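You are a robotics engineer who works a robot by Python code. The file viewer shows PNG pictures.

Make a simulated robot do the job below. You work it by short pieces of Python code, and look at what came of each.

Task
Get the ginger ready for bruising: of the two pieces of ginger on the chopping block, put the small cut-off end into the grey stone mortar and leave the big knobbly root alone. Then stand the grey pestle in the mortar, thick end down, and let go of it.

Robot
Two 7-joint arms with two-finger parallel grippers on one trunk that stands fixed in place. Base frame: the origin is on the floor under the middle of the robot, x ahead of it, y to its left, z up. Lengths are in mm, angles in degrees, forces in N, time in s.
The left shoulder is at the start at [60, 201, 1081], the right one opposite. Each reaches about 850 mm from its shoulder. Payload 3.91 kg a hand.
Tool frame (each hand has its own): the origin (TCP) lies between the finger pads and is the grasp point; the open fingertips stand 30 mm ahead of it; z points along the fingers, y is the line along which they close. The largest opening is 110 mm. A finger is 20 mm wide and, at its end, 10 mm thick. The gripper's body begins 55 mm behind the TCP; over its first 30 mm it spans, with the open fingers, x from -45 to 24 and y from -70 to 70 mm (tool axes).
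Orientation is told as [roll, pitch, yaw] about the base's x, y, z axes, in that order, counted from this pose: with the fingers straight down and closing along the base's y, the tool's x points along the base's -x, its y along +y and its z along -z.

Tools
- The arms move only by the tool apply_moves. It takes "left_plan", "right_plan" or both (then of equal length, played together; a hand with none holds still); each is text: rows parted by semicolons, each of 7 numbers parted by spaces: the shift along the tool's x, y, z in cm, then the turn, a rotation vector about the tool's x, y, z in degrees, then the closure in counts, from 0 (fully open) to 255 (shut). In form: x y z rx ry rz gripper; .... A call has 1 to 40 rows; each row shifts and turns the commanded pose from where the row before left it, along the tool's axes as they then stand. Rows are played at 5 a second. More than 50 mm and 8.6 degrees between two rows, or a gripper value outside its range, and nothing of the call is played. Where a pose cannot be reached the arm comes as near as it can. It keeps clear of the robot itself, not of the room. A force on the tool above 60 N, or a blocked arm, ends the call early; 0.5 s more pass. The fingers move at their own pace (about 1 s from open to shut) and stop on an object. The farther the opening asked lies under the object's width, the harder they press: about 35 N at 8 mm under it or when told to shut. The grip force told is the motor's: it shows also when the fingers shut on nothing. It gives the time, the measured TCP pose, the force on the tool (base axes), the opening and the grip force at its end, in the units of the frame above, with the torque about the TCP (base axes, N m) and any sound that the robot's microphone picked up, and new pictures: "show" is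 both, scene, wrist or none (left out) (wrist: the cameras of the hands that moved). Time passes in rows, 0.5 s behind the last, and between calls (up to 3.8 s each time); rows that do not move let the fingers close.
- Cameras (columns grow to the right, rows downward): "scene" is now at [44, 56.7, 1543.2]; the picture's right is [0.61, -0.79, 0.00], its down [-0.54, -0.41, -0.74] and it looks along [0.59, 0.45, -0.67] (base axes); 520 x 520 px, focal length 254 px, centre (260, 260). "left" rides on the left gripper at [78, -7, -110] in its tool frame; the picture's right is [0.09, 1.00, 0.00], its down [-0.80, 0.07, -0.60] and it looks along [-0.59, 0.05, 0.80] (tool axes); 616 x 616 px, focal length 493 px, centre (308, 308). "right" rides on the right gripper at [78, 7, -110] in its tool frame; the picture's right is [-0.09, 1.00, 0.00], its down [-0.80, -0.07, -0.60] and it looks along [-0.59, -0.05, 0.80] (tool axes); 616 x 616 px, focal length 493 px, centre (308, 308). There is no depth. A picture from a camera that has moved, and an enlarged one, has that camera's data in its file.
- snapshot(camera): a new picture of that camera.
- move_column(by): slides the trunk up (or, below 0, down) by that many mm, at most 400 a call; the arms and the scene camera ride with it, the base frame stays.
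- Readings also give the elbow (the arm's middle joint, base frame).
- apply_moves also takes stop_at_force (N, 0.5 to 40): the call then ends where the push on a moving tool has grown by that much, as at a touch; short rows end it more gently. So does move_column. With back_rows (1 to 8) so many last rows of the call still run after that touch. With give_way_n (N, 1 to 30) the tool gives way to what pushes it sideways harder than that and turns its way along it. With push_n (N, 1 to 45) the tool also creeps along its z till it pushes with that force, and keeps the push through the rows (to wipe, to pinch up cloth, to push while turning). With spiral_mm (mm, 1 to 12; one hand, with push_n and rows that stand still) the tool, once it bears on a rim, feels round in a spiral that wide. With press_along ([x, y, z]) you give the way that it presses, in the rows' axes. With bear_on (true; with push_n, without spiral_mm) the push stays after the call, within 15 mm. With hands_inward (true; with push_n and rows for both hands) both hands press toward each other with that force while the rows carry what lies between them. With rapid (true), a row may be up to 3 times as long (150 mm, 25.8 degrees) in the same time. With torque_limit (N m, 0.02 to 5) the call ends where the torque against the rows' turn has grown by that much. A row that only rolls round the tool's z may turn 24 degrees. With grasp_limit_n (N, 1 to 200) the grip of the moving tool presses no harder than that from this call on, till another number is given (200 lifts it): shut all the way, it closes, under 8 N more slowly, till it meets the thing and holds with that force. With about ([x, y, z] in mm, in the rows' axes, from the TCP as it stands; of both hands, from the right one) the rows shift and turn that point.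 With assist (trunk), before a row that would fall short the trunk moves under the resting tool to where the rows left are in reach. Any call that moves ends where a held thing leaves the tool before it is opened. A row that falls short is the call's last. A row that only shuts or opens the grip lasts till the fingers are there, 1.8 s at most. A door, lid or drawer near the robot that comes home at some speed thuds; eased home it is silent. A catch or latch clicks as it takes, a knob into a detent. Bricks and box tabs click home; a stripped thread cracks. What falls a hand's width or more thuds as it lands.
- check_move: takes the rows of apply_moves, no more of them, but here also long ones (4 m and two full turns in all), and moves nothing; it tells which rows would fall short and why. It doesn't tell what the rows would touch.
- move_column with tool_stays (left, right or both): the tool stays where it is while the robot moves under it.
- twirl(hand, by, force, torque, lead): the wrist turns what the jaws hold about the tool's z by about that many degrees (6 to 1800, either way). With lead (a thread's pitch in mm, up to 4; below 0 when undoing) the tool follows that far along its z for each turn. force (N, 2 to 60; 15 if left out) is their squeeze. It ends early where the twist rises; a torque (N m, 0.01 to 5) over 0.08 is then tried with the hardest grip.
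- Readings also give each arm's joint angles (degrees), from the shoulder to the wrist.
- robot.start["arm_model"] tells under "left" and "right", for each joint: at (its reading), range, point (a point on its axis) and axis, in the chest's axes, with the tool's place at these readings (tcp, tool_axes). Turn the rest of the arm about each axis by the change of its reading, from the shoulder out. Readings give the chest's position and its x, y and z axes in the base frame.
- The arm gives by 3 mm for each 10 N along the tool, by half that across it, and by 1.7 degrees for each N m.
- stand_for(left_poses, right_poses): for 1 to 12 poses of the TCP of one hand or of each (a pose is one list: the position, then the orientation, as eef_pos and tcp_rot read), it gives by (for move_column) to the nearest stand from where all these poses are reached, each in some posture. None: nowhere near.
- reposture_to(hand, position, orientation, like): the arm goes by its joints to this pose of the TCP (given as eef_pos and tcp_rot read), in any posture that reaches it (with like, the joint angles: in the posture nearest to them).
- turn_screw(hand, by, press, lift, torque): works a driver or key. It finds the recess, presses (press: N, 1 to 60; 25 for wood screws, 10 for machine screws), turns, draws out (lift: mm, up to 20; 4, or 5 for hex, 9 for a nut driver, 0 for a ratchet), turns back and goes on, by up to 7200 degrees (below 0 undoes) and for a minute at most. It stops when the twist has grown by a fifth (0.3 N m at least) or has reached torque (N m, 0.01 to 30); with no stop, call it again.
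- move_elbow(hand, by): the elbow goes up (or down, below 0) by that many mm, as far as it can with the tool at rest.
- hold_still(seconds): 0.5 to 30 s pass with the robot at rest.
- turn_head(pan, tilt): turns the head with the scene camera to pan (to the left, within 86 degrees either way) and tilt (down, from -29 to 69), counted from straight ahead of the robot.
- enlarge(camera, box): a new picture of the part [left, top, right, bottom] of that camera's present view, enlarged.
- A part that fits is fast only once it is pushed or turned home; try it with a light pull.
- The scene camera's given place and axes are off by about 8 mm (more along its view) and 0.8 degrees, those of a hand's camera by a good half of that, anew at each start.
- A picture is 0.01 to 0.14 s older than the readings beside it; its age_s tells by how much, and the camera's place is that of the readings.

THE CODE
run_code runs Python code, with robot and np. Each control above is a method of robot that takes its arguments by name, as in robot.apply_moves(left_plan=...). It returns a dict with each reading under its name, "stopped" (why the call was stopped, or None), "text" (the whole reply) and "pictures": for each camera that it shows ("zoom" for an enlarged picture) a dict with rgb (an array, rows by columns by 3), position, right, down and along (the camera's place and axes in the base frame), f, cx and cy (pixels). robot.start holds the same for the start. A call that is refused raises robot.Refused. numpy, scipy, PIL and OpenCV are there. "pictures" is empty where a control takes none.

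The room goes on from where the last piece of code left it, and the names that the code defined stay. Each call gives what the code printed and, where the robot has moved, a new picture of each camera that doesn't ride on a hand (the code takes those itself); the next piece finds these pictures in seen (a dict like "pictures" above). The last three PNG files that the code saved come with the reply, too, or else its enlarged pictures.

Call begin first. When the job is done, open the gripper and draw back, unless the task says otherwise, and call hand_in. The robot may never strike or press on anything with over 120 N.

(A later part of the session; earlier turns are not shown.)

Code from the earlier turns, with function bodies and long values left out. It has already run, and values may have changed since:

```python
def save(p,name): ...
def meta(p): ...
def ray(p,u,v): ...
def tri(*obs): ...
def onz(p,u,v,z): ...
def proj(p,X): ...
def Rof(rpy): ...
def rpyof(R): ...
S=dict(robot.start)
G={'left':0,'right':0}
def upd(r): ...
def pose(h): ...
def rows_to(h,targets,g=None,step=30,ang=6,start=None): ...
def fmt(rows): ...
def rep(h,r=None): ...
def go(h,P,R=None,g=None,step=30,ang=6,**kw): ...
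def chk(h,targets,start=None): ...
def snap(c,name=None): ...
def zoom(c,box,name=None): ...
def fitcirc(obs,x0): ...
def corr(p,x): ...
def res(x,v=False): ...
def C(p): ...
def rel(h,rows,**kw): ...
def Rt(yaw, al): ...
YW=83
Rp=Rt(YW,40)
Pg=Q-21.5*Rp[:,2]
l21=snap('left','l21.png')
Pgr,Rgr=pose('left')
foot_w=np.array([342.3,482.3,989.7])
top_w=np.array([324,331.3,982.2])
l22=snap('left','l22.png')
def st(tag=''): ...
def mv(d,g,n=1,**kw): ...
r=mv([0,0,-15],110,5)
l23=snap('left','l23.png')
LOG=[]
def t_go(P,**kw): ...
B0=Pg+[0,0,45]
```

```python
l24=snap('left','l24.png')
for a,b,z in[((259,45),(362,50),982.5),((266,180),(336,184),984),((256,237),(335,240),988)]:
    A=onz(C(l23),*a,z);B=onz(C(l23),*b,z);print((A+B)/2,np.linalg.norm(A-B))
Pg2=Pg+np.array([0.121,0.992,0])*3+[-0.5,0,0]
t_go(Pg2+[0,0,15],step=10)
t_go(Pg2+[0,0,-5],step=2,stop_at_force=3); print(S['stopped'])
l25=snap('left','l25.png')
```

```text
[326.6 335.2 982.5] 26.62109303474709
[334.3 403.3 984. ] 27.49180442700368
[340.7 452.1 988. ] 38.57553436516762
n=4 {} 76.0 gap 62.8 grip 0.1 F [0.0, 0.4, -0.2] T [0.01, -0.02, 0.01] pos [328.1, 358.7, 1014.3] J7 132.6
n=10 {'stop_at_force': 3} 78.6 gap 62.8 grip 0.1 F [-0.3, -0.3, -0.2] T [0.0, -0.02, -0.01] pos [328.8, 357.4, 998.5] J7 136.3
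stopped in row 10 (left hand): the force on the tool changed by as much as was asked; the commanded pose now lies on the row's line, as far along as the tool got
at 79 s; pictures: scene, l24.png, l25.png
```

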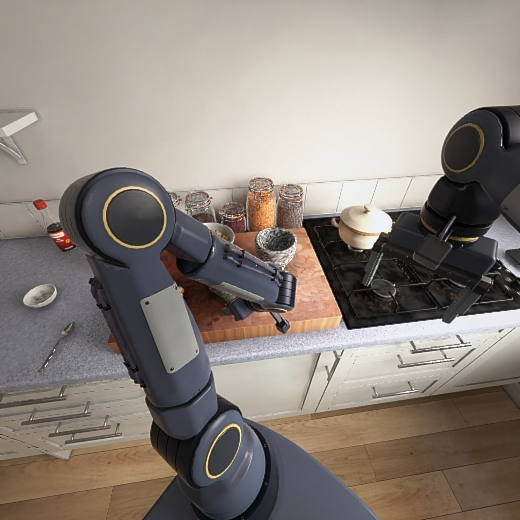

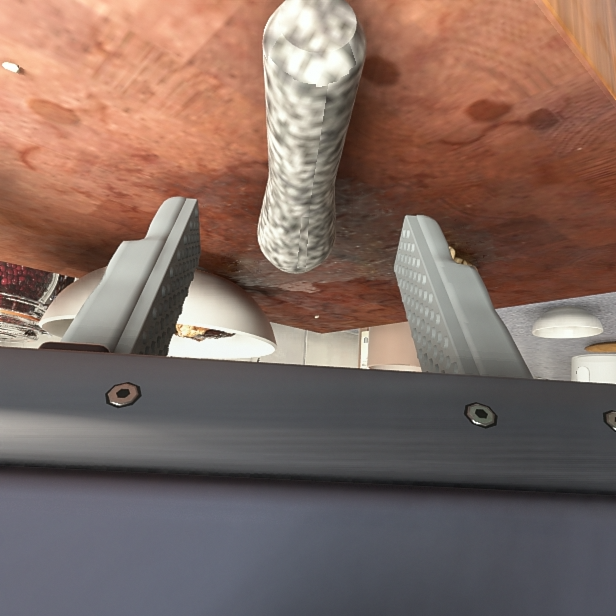

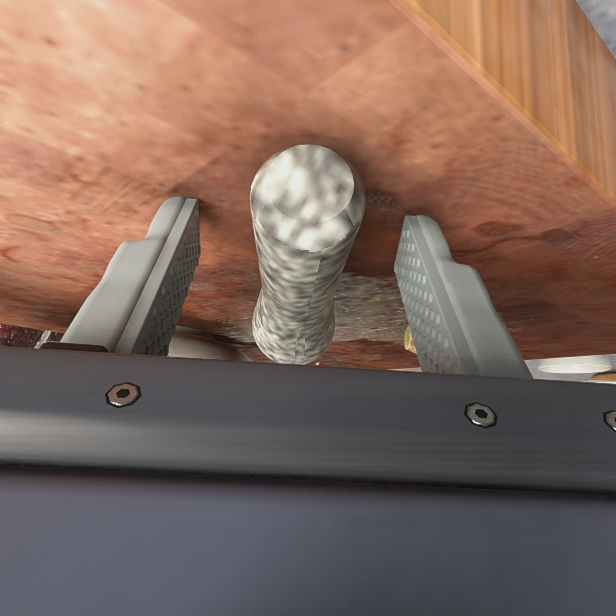

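```python
mv([-0.5,0,0.8],170,3)
mv([0,0,0],255,5)
for i in range(3): mv([0,0,0],255,2)
l26=snap('left','l26.png'); Pgr,Rgr=pose('left')
mv([0,0,4],255,2)
upd(robot.hold_still(seconds=1)); st('hold'); print(S['left_mean force'])
l27=snap('left','l27.png')
```

```text
[-0.5, 0, 0.8] 80.2 gap 37.0 grip 0.1 F [0.3, -0.1, -0.6] T [0.0, 0.01, -0.01] pos [327.3, 358.3, 1000.2] J7 136.1
[0, 0, 0] 81.8 gap 26.6 grip 34.9 F [0.5, -0.7, -0.1] T [0.01, -0.01, 0.0] pos [327.4, 358.5, 1000.4] J7 135.9
[0, 0, 0] 82.3 gap 26.6 grip 34.9 F [0.0, 0.2, -0.3] T [0.05, -0.02, -0.03] pos [327.4, 358.5, 1000.4] J7 135.9
[0, 0, 0] 82.8 gap 26.6 grip 34.7 F [-0.8, 0.0, 0.8] T [-0.04, 0.01, 0.03] pos [327.4, 358.5, 1000.4] J7 135.9
[0, 0, 0] 83.3 gap 26.6 grip 34.5 F [0.4, -0.6, 0.2] T [0.13, -0.03, 0.02] pos [327.5, 358.5, 1000.4] J7 135.9
[0, 0, 4] 84.1 gap 26.6 grip 35.0 F [-0.1, 0.9, -2.8] T [-0.16, 0.05, 0.02] pos [327.1, 358.2, 1002.9] J7 134.8
hold 85.1 gap 26.6 grip 34.8 F [-0.3, -0.4, -3.0] T [-0.16, 0.01, -0.01] pos [327.2, 358.3, 1002.7] J7 134.9
[-0.1, -0.11, -2.91]
at 85 s; pictures: scene, l26.png, l27.png
```

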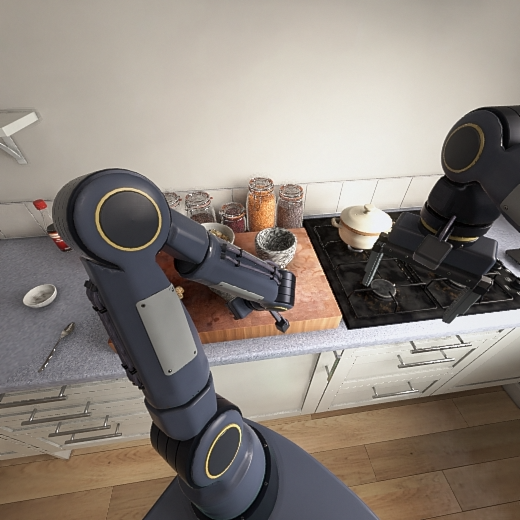

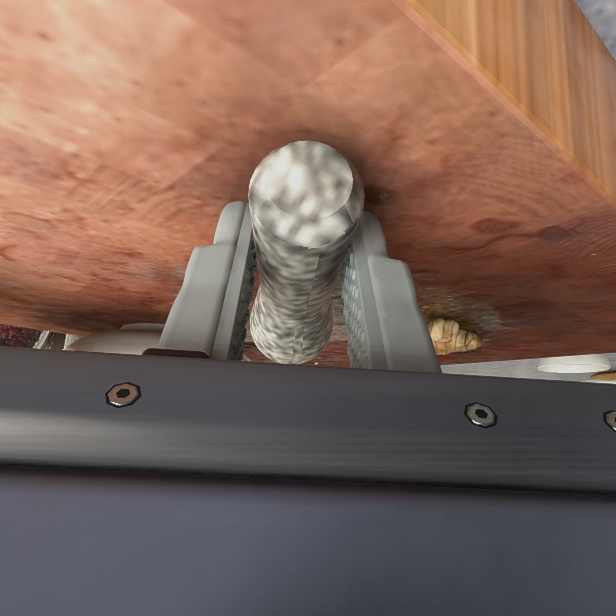

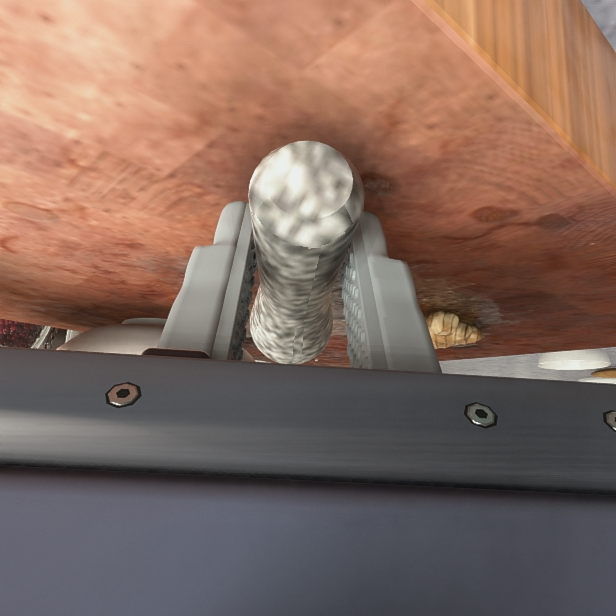

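```python
G['left']=255
p,R=pose('left')
t_go(p+[0,0,4],step=1); t_go(p+[6,0,4],step=1,stop_at_force=4); t_go(p+[0,0,5],step=1); t_go(p+[0,0,12],step=2)
upd(robot.hold_still(seconds=2)); st('hold'); print(S['left_mean force'])
l28=snap('left','l28.png')
d=np.abs(l28['rgb'][150:360,260:345].astype(float)-l26['rgb'][150:360,260:345]).mean(); print(d)
```

```text
n=4 {} 86.1 gap 26.6 grip 34.8 F [0.2, 0.3, -2.9] T [-0.19, 0.01, 0.01] pos [326.9, 356.9, 1006.6] J7 134.5
n=7 {'stop_at_force': 4} 87.8 gap 26.6 grip 34.5 F [0.6, -0.5, -3.2] T [-0.18, 0.05, 0.01] pos [334.8, 359.3, 1007.2] J7 134.7
n=8 {} 89.8 gap 26.6 grip 34.9 F [-0.1, 1.0, -3.1] T [-0.21, 0.03, 0.04] pos [327.2, 357.8, 1007.4] J7 134.7
n=4 {} 90.9 gap 26.6 grip 34.8 F [0.1, 0.4, -3.8] T [-0.17, 0.04, 0.01] pos [325.7, 360.3, 1014.3] J7 132.5
hold 92.9 gap 26.6 grip 34.8 F [0.1, -0.2, -2.9] T [-0.16, 0.02, -0.02] pos [325.8, 360.3, 1014.1] J7 132.6
[0.12, -0.09, -3.25]
8.83985060690943
at 93 s; pictures: scene, l28.png
```

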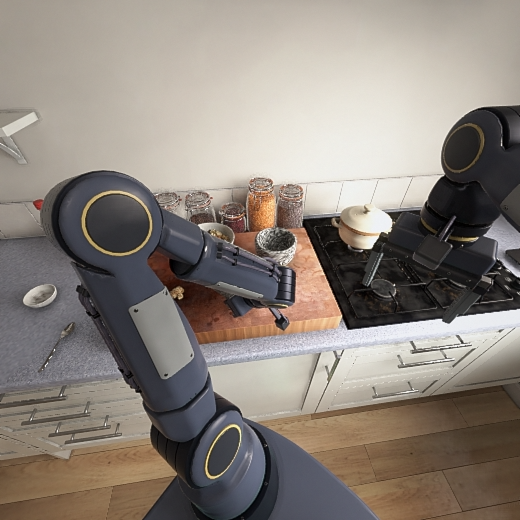

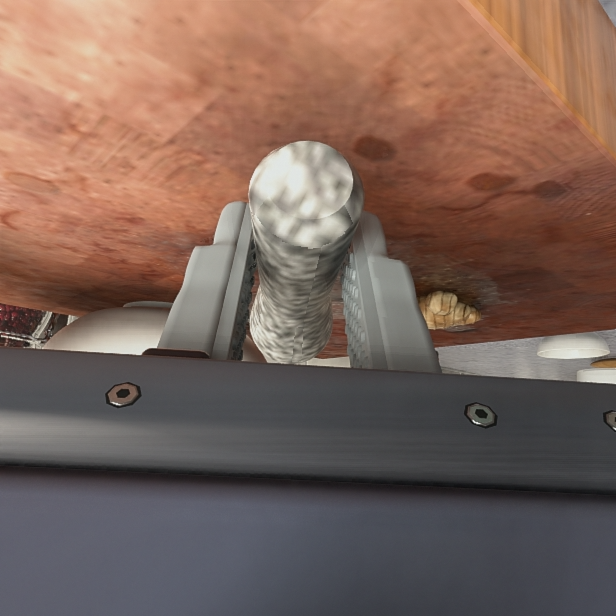

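```python
top_w=onz(C(l26),308,180,982.2); ax=np.array([0.121,0.992,0.05]); ax/=np.linalg.norm(ax)
foot_w=top_w+152*ax; print(top_w,foot_w,proj(C(l26),foot_w-21*ax))
foot_t=Rgr.T@(foot_w-Pgr); top_t=Rgr.T@(top_w-Pgr); ax_t=Rgr.T@ax; print(foot_t,top_t,ax_t*100)
def lean_now():
    p,R=pose('left'); a=R@ax_t; return np.degrees(np.arccos(-a[2])), p+R@foot_t
def PF(F,lean):
    R=Rt(YW,lean-53); return np.array(F,float)-R@foot_t,R
print(lean_now())
path1=[PF([342,470,1020],88),PF([345,450,1010],70),PF([352,425,1005],50),PF([365,405,1000],30)]
path2=[PF([410,395,1020],30),PF([430,392,1080],32),PF([542,386,1080],32),PF([542,384,1050],25),PF([542,382,1020],21),PF([542,381,992],20),PF([542,381,992],26)]
for P,R in path1+path2: print(P,rpyof(R))
chk('left',path1+path2)
```

```text
[324.1 327.  982.2] [342.5 477.7 989.8] [291.8 330.4]
[-85.8   0.   84.7] [36.  -0.6 -6.2] [-80.1   0.4  59.8]
(np.float64(93.16507302386721), array([ 341.2,  479.5, 1004.1]))
[ 327.5  352.  1040.2] [  0. -35.  83.]
[ 332.  344. 1066.] [  0. -17.  83.]
[ 342.1  344.4 1094.1] [-0.  3. 83.]
[ 359.4  359.5 1111.5] [ 0. 23. 83.]
[ 404.4  349.5 1131.5] [ 0. 23. 83.]
[ 424.   342.6 1189.9] [-0. 21. 83.]
[ 536.   336.6 1189.9] [-0. 21. 83.]
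[ 537.6  348.3 1165.1] [ 0. 28. 83.]
[ 538.6  354.4 1137.3] [ 0. 32. 83.]
[ 538.9  355.4 1109.8] [ 0. 33. 83.]
[ 537.4  343.3 1106.5] [ 0. 27. 83.]
every row is in reach
at 93 s; pictures: scene
```

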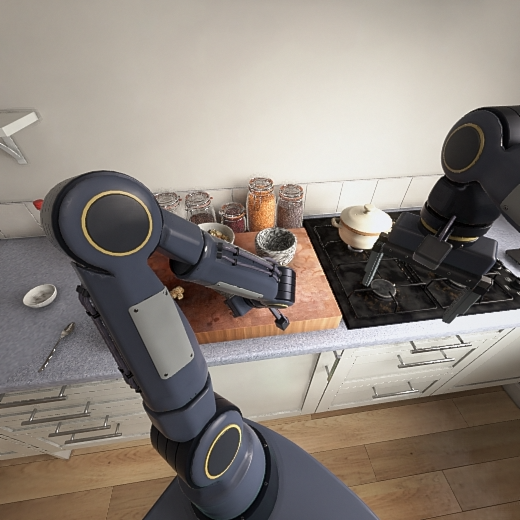

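```python
def path(tg,step=10,ang=3,**kw):
    rows=rows_to('left',tg,None,step,ang); assert len(rows)<=40,len(rows)
    r=upd(robot.apply_moves(left_plan=fmt(rows),**kw)); LOG.append(r['text']); st('n=%d'%len(rows)); print('  lean,foot',lean_now(),'stopped',r['stopped'],[l for l in r['text'].split('\n') if 'sound' in l.lower() or 'short' in l.lower()])
    return r
path(path1)
l29=snap('left','l29.png')
z3=zoom('scene',[170,180,330,340],'z3.png')
```

```text
n=23 98.0 gap 26.6 grip 35.2 F [-0.3, 0.6, -3.4] T [-0.02, -0.02, -0.03] pos [358.7, 357.3, 1113.8] J7 57.1
  lean,foot (np.float64(30.563580786325186), array([ 365.1,  403.3, 1002.5])) stopped None []
at 98 s; pictures: scene, l29.png, z3.png
```

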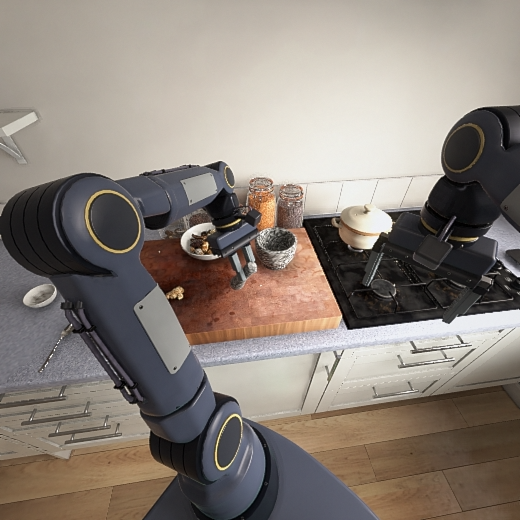

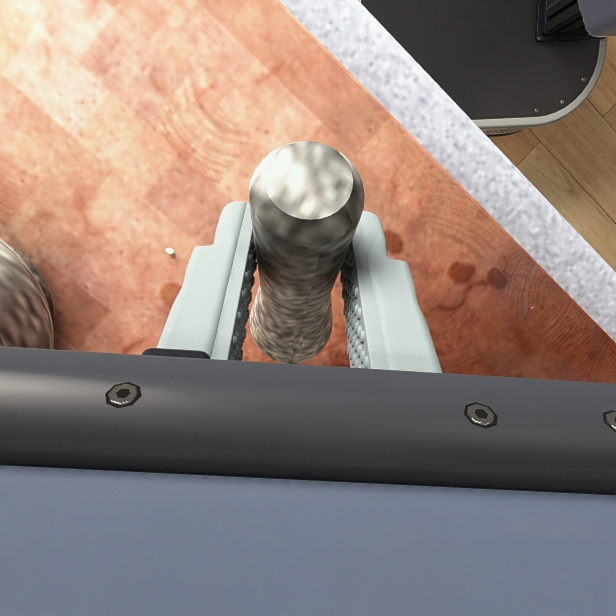

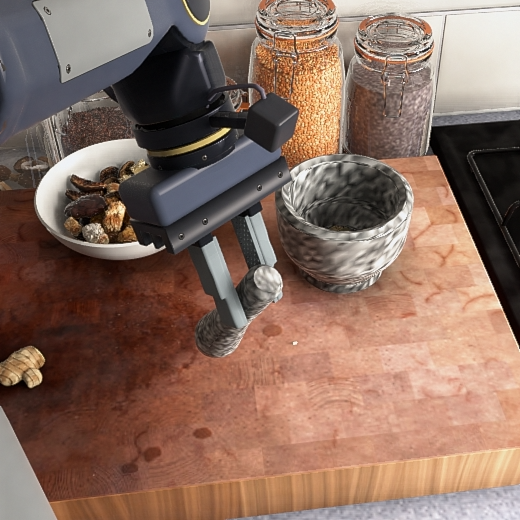

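```python
path([PF([410,395,1025],30),PF([430,392,1082],32),PF([542,386,1082],32)],step=12)
l30=snap('left','l30.png')
z4=zoom('scene',[200,150,350,300],'z4.png')
```

```text
n=20 102.6 gap 26.6 grip 34.8 F [-0.3, 0.7, -3.7] T [-0.06, -0.02, 0.01] pos [537.4, 336.7, 1190.8] J7 71.6
  lean,foot (np.float64(32.16819334518624), array([ 542.8,  385.9, 1080.9])) stopped None []
at 103 s; pictures: scene, l30.png, z4.png
```

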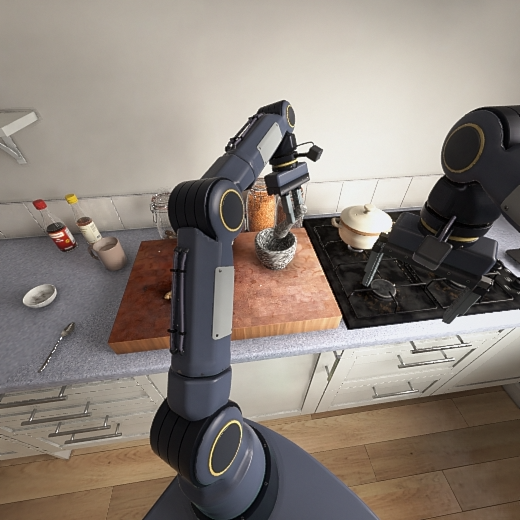

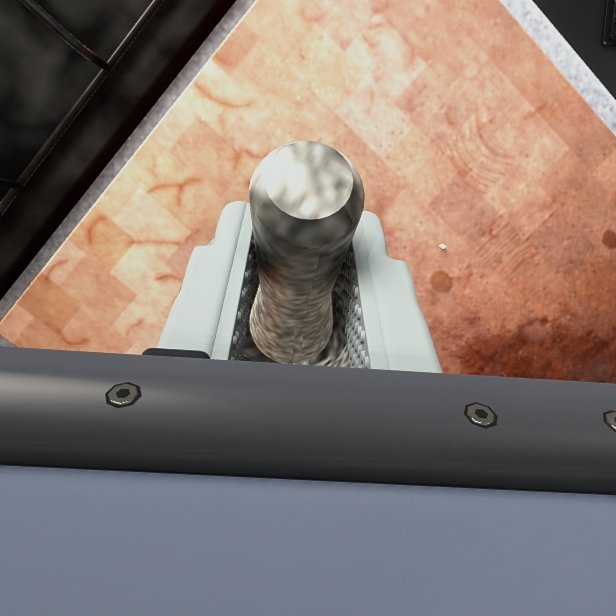

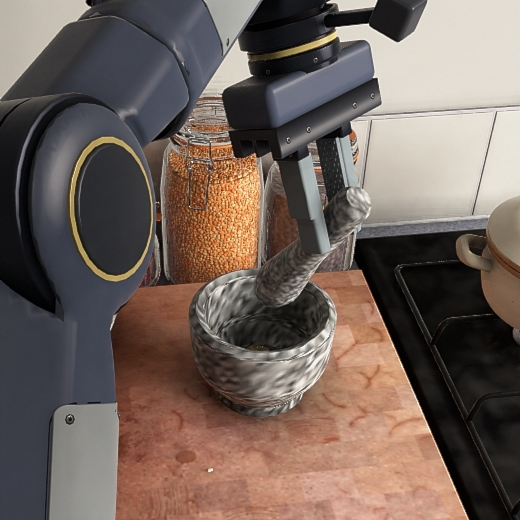

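```python
path([PF([542,384,1050],25),PF([542,382,1020],20)],step=6,ang=2,stop_at_force=3)
z5=zoom('scene',[225,180,335,290],'z5.png')
if not S['stopped']:
    path([PF([542,381,985],20)],step=2,stop_at_force=2.5)
    upd(robot.hold_still(seconds=1)); st('hold'); print(S['left_mean force'],lean_now())
z6=zoom('scene',[225,180,335,290],'z6.png')
l31=snap('left','l31.png')
```

```text
n=10 105.5 gap 26.6 grip 34.8 F [-0.2, -0.6, -3.1] T [-0.02, -0.01, 0.02] pos [537.2, 356.2, 1137.0] J7 65.8
  lean,foot (np.float64(20.265706386524258), array([ 540.4,  381.8, 1019.2])) stopped None []
n=18 108.9 gap 26.6 grip 34.9 F [0.2, 0.2, -2.3] T [0.02, -0.04, -0.02] pos [540.1, 356.3, 1113.3] J7 64.3
  lean,foot (np.float64(20.36413621661872), array([543.6, 382.1, 995.5])) stopped stopped in row 15 (left hand): the force on the tool changed by as much as was asked; the commanded pose now lies on the row's line, as far along as the tool got []
hold 109.9 gap 26.6 grip 34.9 F [0.3, 0.3, -3.2] T [-0.01, 0.01, -0.02] pos [539.8, 356.1, 1113.3] J7 64.3
[-0.03, -0.19, -3.11] (np.float64(20.265706386524258), array([543. , 381.7, 995.5]))
at 110 s; pictures: scene, z5.png, z6.png, l31.png
```

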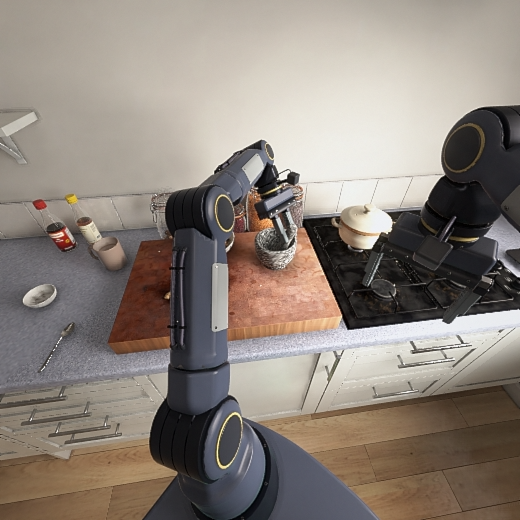

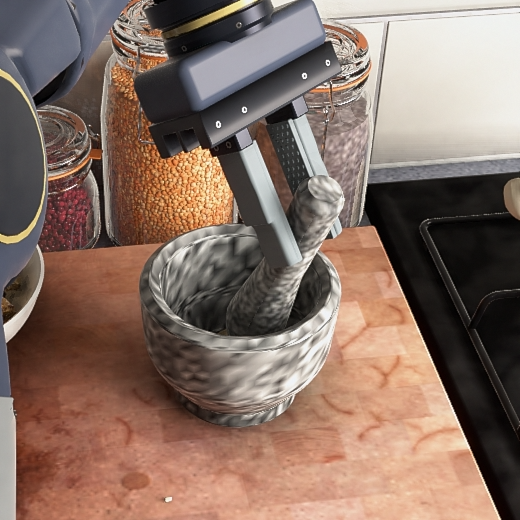

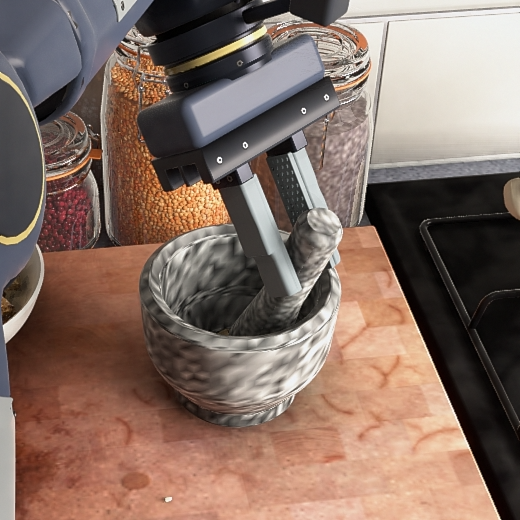

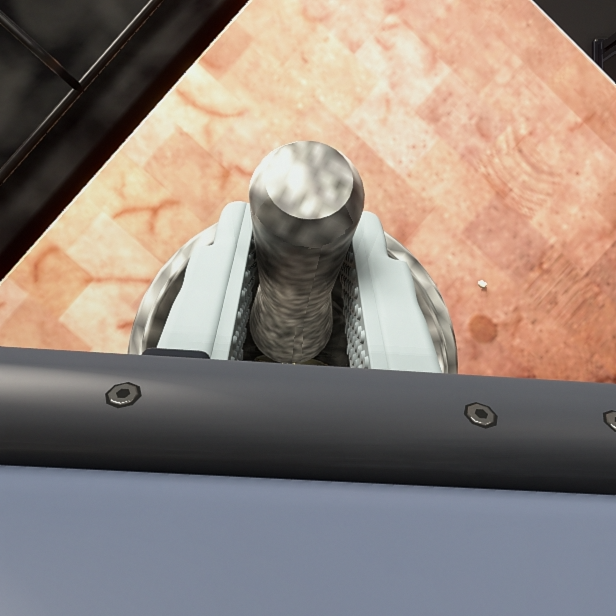

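```python
piv=foot_t+9.5*np.array([0.6,0,0.8])
r=upd(robot.apply_moves(left_plan=fmt([[0,0,0,0,-0.5,0,255]]*18),about=[float(x) for x in piv],stop_at_force=2)); st(); print(r['stopped'],lean_now())
upd(robot.hold_still(seconds=1)); st('hold'); print(S['left_mean force'],lean_now())
z7=zoom('scene',[225,180,335,290],'z7.png')
l32=snap('left','l32.png')
```

```text
112.0 gap 26.6 grip 34.9 F [0.1, 0.2, -2.9] T [0.01, 0.0, 0.0] pos [539.1, 350.5, 1111.0] J7 65.0
stopped in row 8 (left hand): the force on the tool changed by as much as was asked; the commanded pose now lies on the row's line, as far along as the tool got (np.float64(23.064687781809173), array([543. , 381.8, 994.6]))
hold 113.0 gap 26.6 grip 35.8 F [-0.1, 0.0, -2.8] T [-0.01, 0.01, -0.03] pos [538.7, 350.0, 1111.2] J7 65.1
[-0.05, -0.01, -2.97] (np.float64(23.764664535561963), array([542.8, 382.7, 995.2]))
at 113 s; pictures: scene, z7.png, l32.png
```

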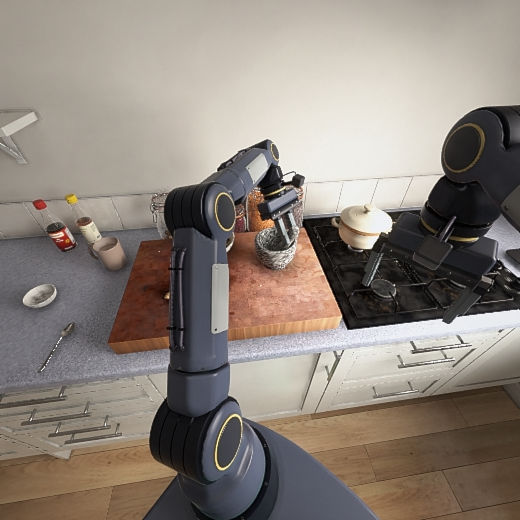

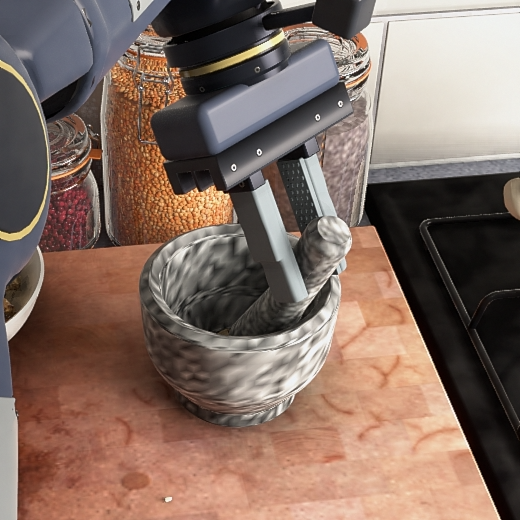

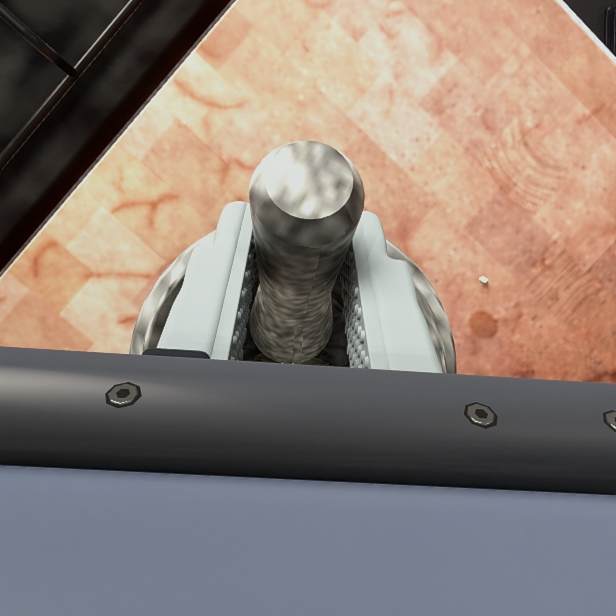

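```python
for i in range(4):
    mv([0,0,-0.5],255,1)
    upd(robot.hold_still(seconds=1)); print(S['left_mean force'],lean_now())
    if S['left_mean force'][2]>-1.5: break
if S['left_mean force'][2]>-1.5:
    mv([0,0,0],172,5)
    upd(robot.hold_still(seconds=1.5)); st('hold')
z8=zoom('scene',[225,180,335,290],'z8.png')
l33=snap('left','l33.png')
```

```text
[0, 0, -0.5] 113.7 gap 26.6 grip 35.1 F [0.3, 0.2, -1.9] T [0.01, -0.04, 0.0] pos [539.3, 348.8, 1111.7] J7 65.0
[0.24, -0.26, -1.98] (np.float64(23.764664535561963), array([543.5, 381.6, 995.7]))
[0, 0, -0.5] 115.1 gap 26.6 grip 35.1 F [-0.2, -0.1, -0.3] T [-0.03, 0.07, 0.01] pos [539.4, 348.9, 1111.7] J7 65.1
[-0.52, -0.66, -0.02] (np.float64(23.665482305259882), array([543.5, 381.6, 995.7]))
[0, 0, 0] 117.7 gap 35.4 grip 0.0 F [0.2, -0.4, 1.4] T [-0.01, 0.01, 0.03] pos [539.8, 351.2, 1111.2] J7 65.0
hold 119.2 gap 35.4 grip 0.0 F [-0.8, 0.4, -0.5] T [0.0, 0.02, -0.01] pos [539.8, 351.2, 1111.2] J7 65.0
at 119 s; pictures: scene, z8.png, l33.png
```

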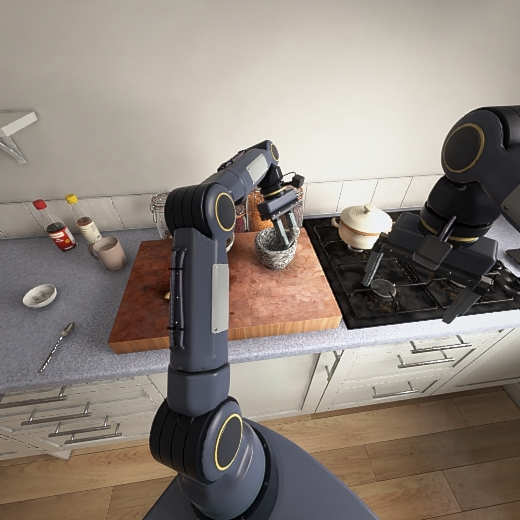

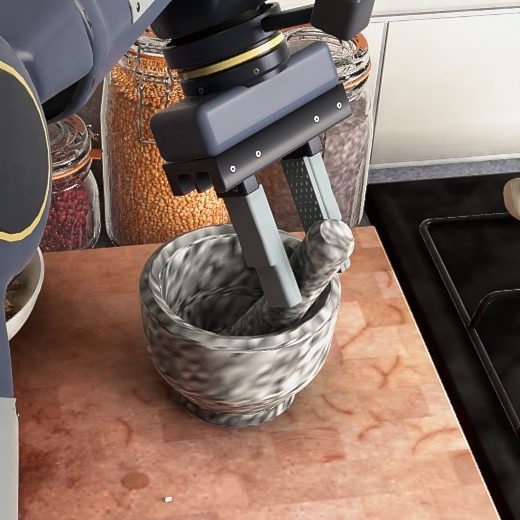

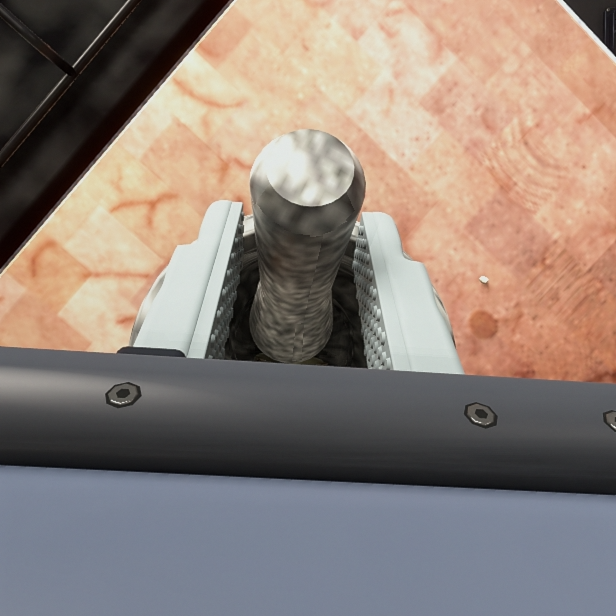

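```python
mv([0,0,0],100,4)
l34=snap('left','l34.png')
rel('left',[[0,0,-0.8,0,0,0,100]]*7,stop_at_force=3)
p,R=pose('left'); print(p)
chk('left',[([535,420,1215],Rt(YW,0)),([520,470,1215],Rt(YW,0))])
z9=zoom('scene',[225,180,335,290],'z9.png')
l35=snap('left','l35.png')
```

```text
[0, 0, 0] 120.8 gap 66.3 grip 0.0 F [-0.7, -0.3, -0.2] T [0.01, 0.0, 0.0] pos [539.4, 351.2, 1111.1] J7 65.0
left pos [541.3, 377.9, 1161.1] rot [0.1, 29.7, 83.1] F [-1.1, 0.1, -0.1] T [0.04, -0.02, 0.01] gap 66.3 grip 0.0 elbow [269.6, 353.7, 1297.9] J [17.8, 40.4, -3.6, 34.4, 10.6, 111.4, 66.3] stopped None
[ 541.3  377.9 1161.1]
every row is in reach
at 124 s; pictures: scene, l34.png, z9.png, l35.png
```

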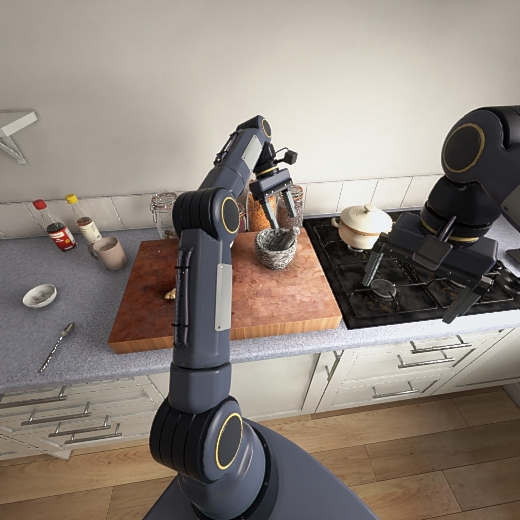

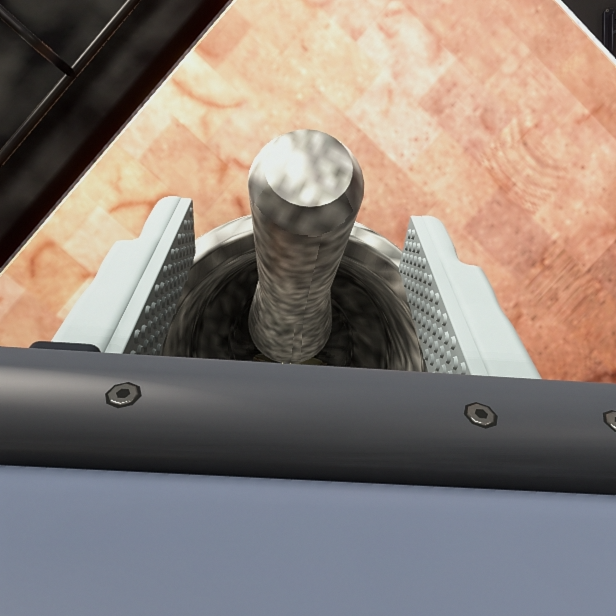

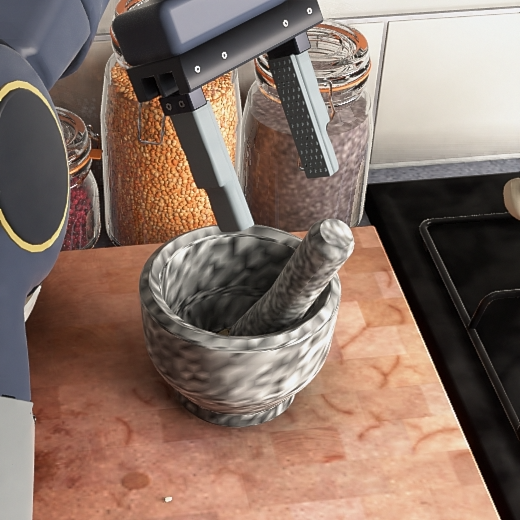

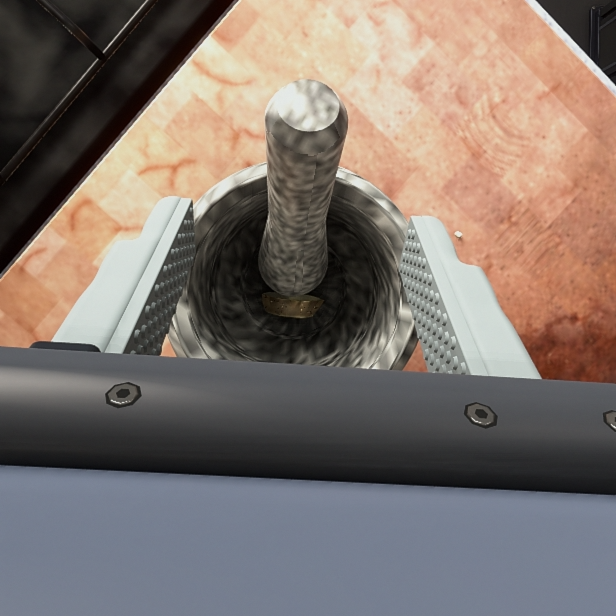

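```python
l35z=zoom('left',[215,210,375,370],'l35z.png')
go('left',[520,420,1215],Rt(YW,0),step=15,ang=4)
go('left',[284,422,1250],Rof([0,0,0]),g=0,step=25,ang=6)
za=zoom('scene',[140,190,320,370])
upd(robot.hold_still(seconds=10))
zb=zoom('scene',[140,190,320,370],'zb.png')
print('change over 10 s',np.abs(za['rgb'].astype(float)-zb['rgb']).mean(), 'mortar part',np.abs(za['rgb'][80:240,320:480].astype(float)-zb['rgb'][80:240,320:480]).mean())
l36=snap('left','l36.png')
```

```text
left pos [521.0, 419.1, 1214.1] rot [0.0, 0.0, 82.9] F [-0.5, 0.1, -0.3] T [-0.01, 0.03, -0.01] gap 66.3 grip 0.0 elbow [230.6, 315.8, 1347.2] J [5.2, 31.0, -13.1, 39.8, -12.9, 103.7, 63.0] stopped None
["left joints allow a turn about the tool's z of: [240.0, -110.0]"]
left pos [283.6, 422.5, 1248.9] rot [-0.2, -0.4, -0.2] F [0.8, -0.1, -0.7] T [-0.01, 0.01, 0.02] gap 109.5 grip 0.1 elbow [-2.2, 309.7, 1389.5] J [6.4, -10.9, -10.1, 83.0, -21.3, 100.7, -21.9] stopped None
["left joints allow a turn about the tool's z of: [160.0, -200.0]"]
change over 10 s 2.0252958579881657 mortar part 1.7693098958333333
at 139 s; pictures: scene, l35z.png, zb.png, l36.png
```

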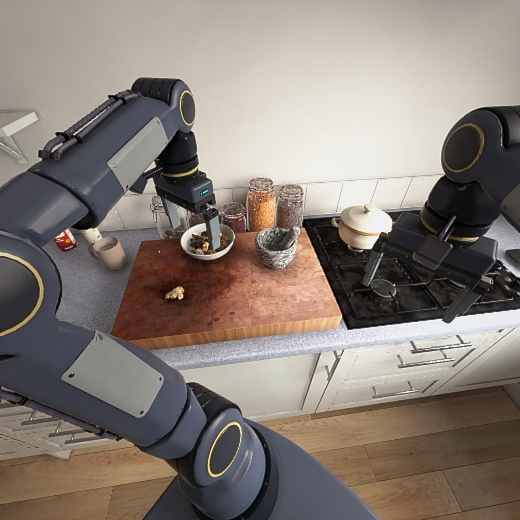

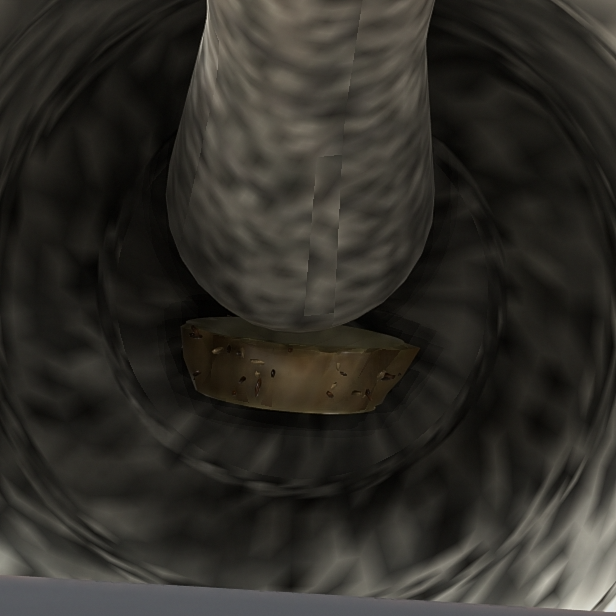

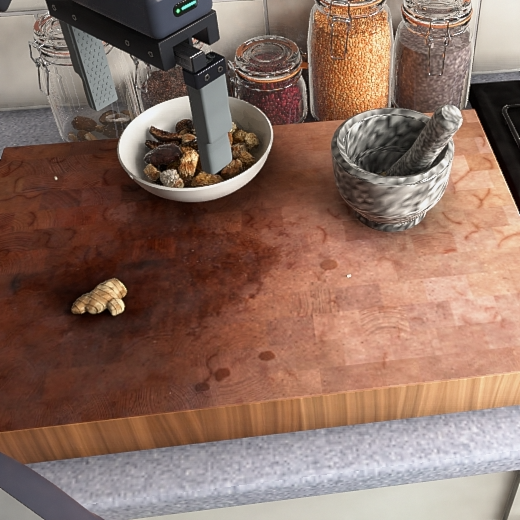

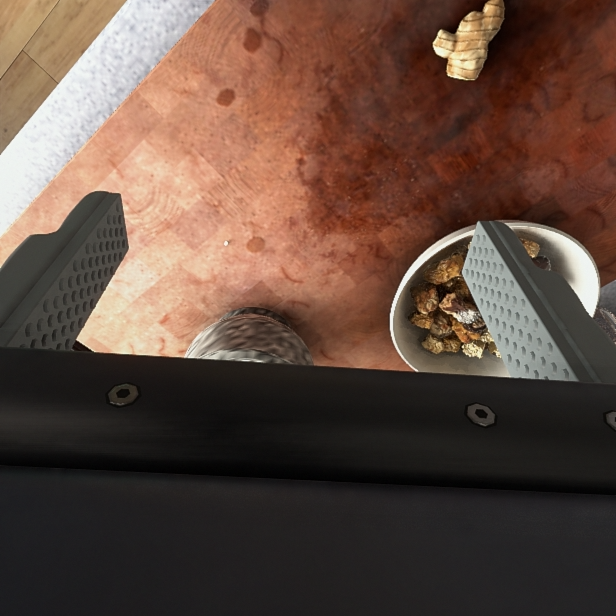

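Request:
hand_in()

```text
Handed in.
```

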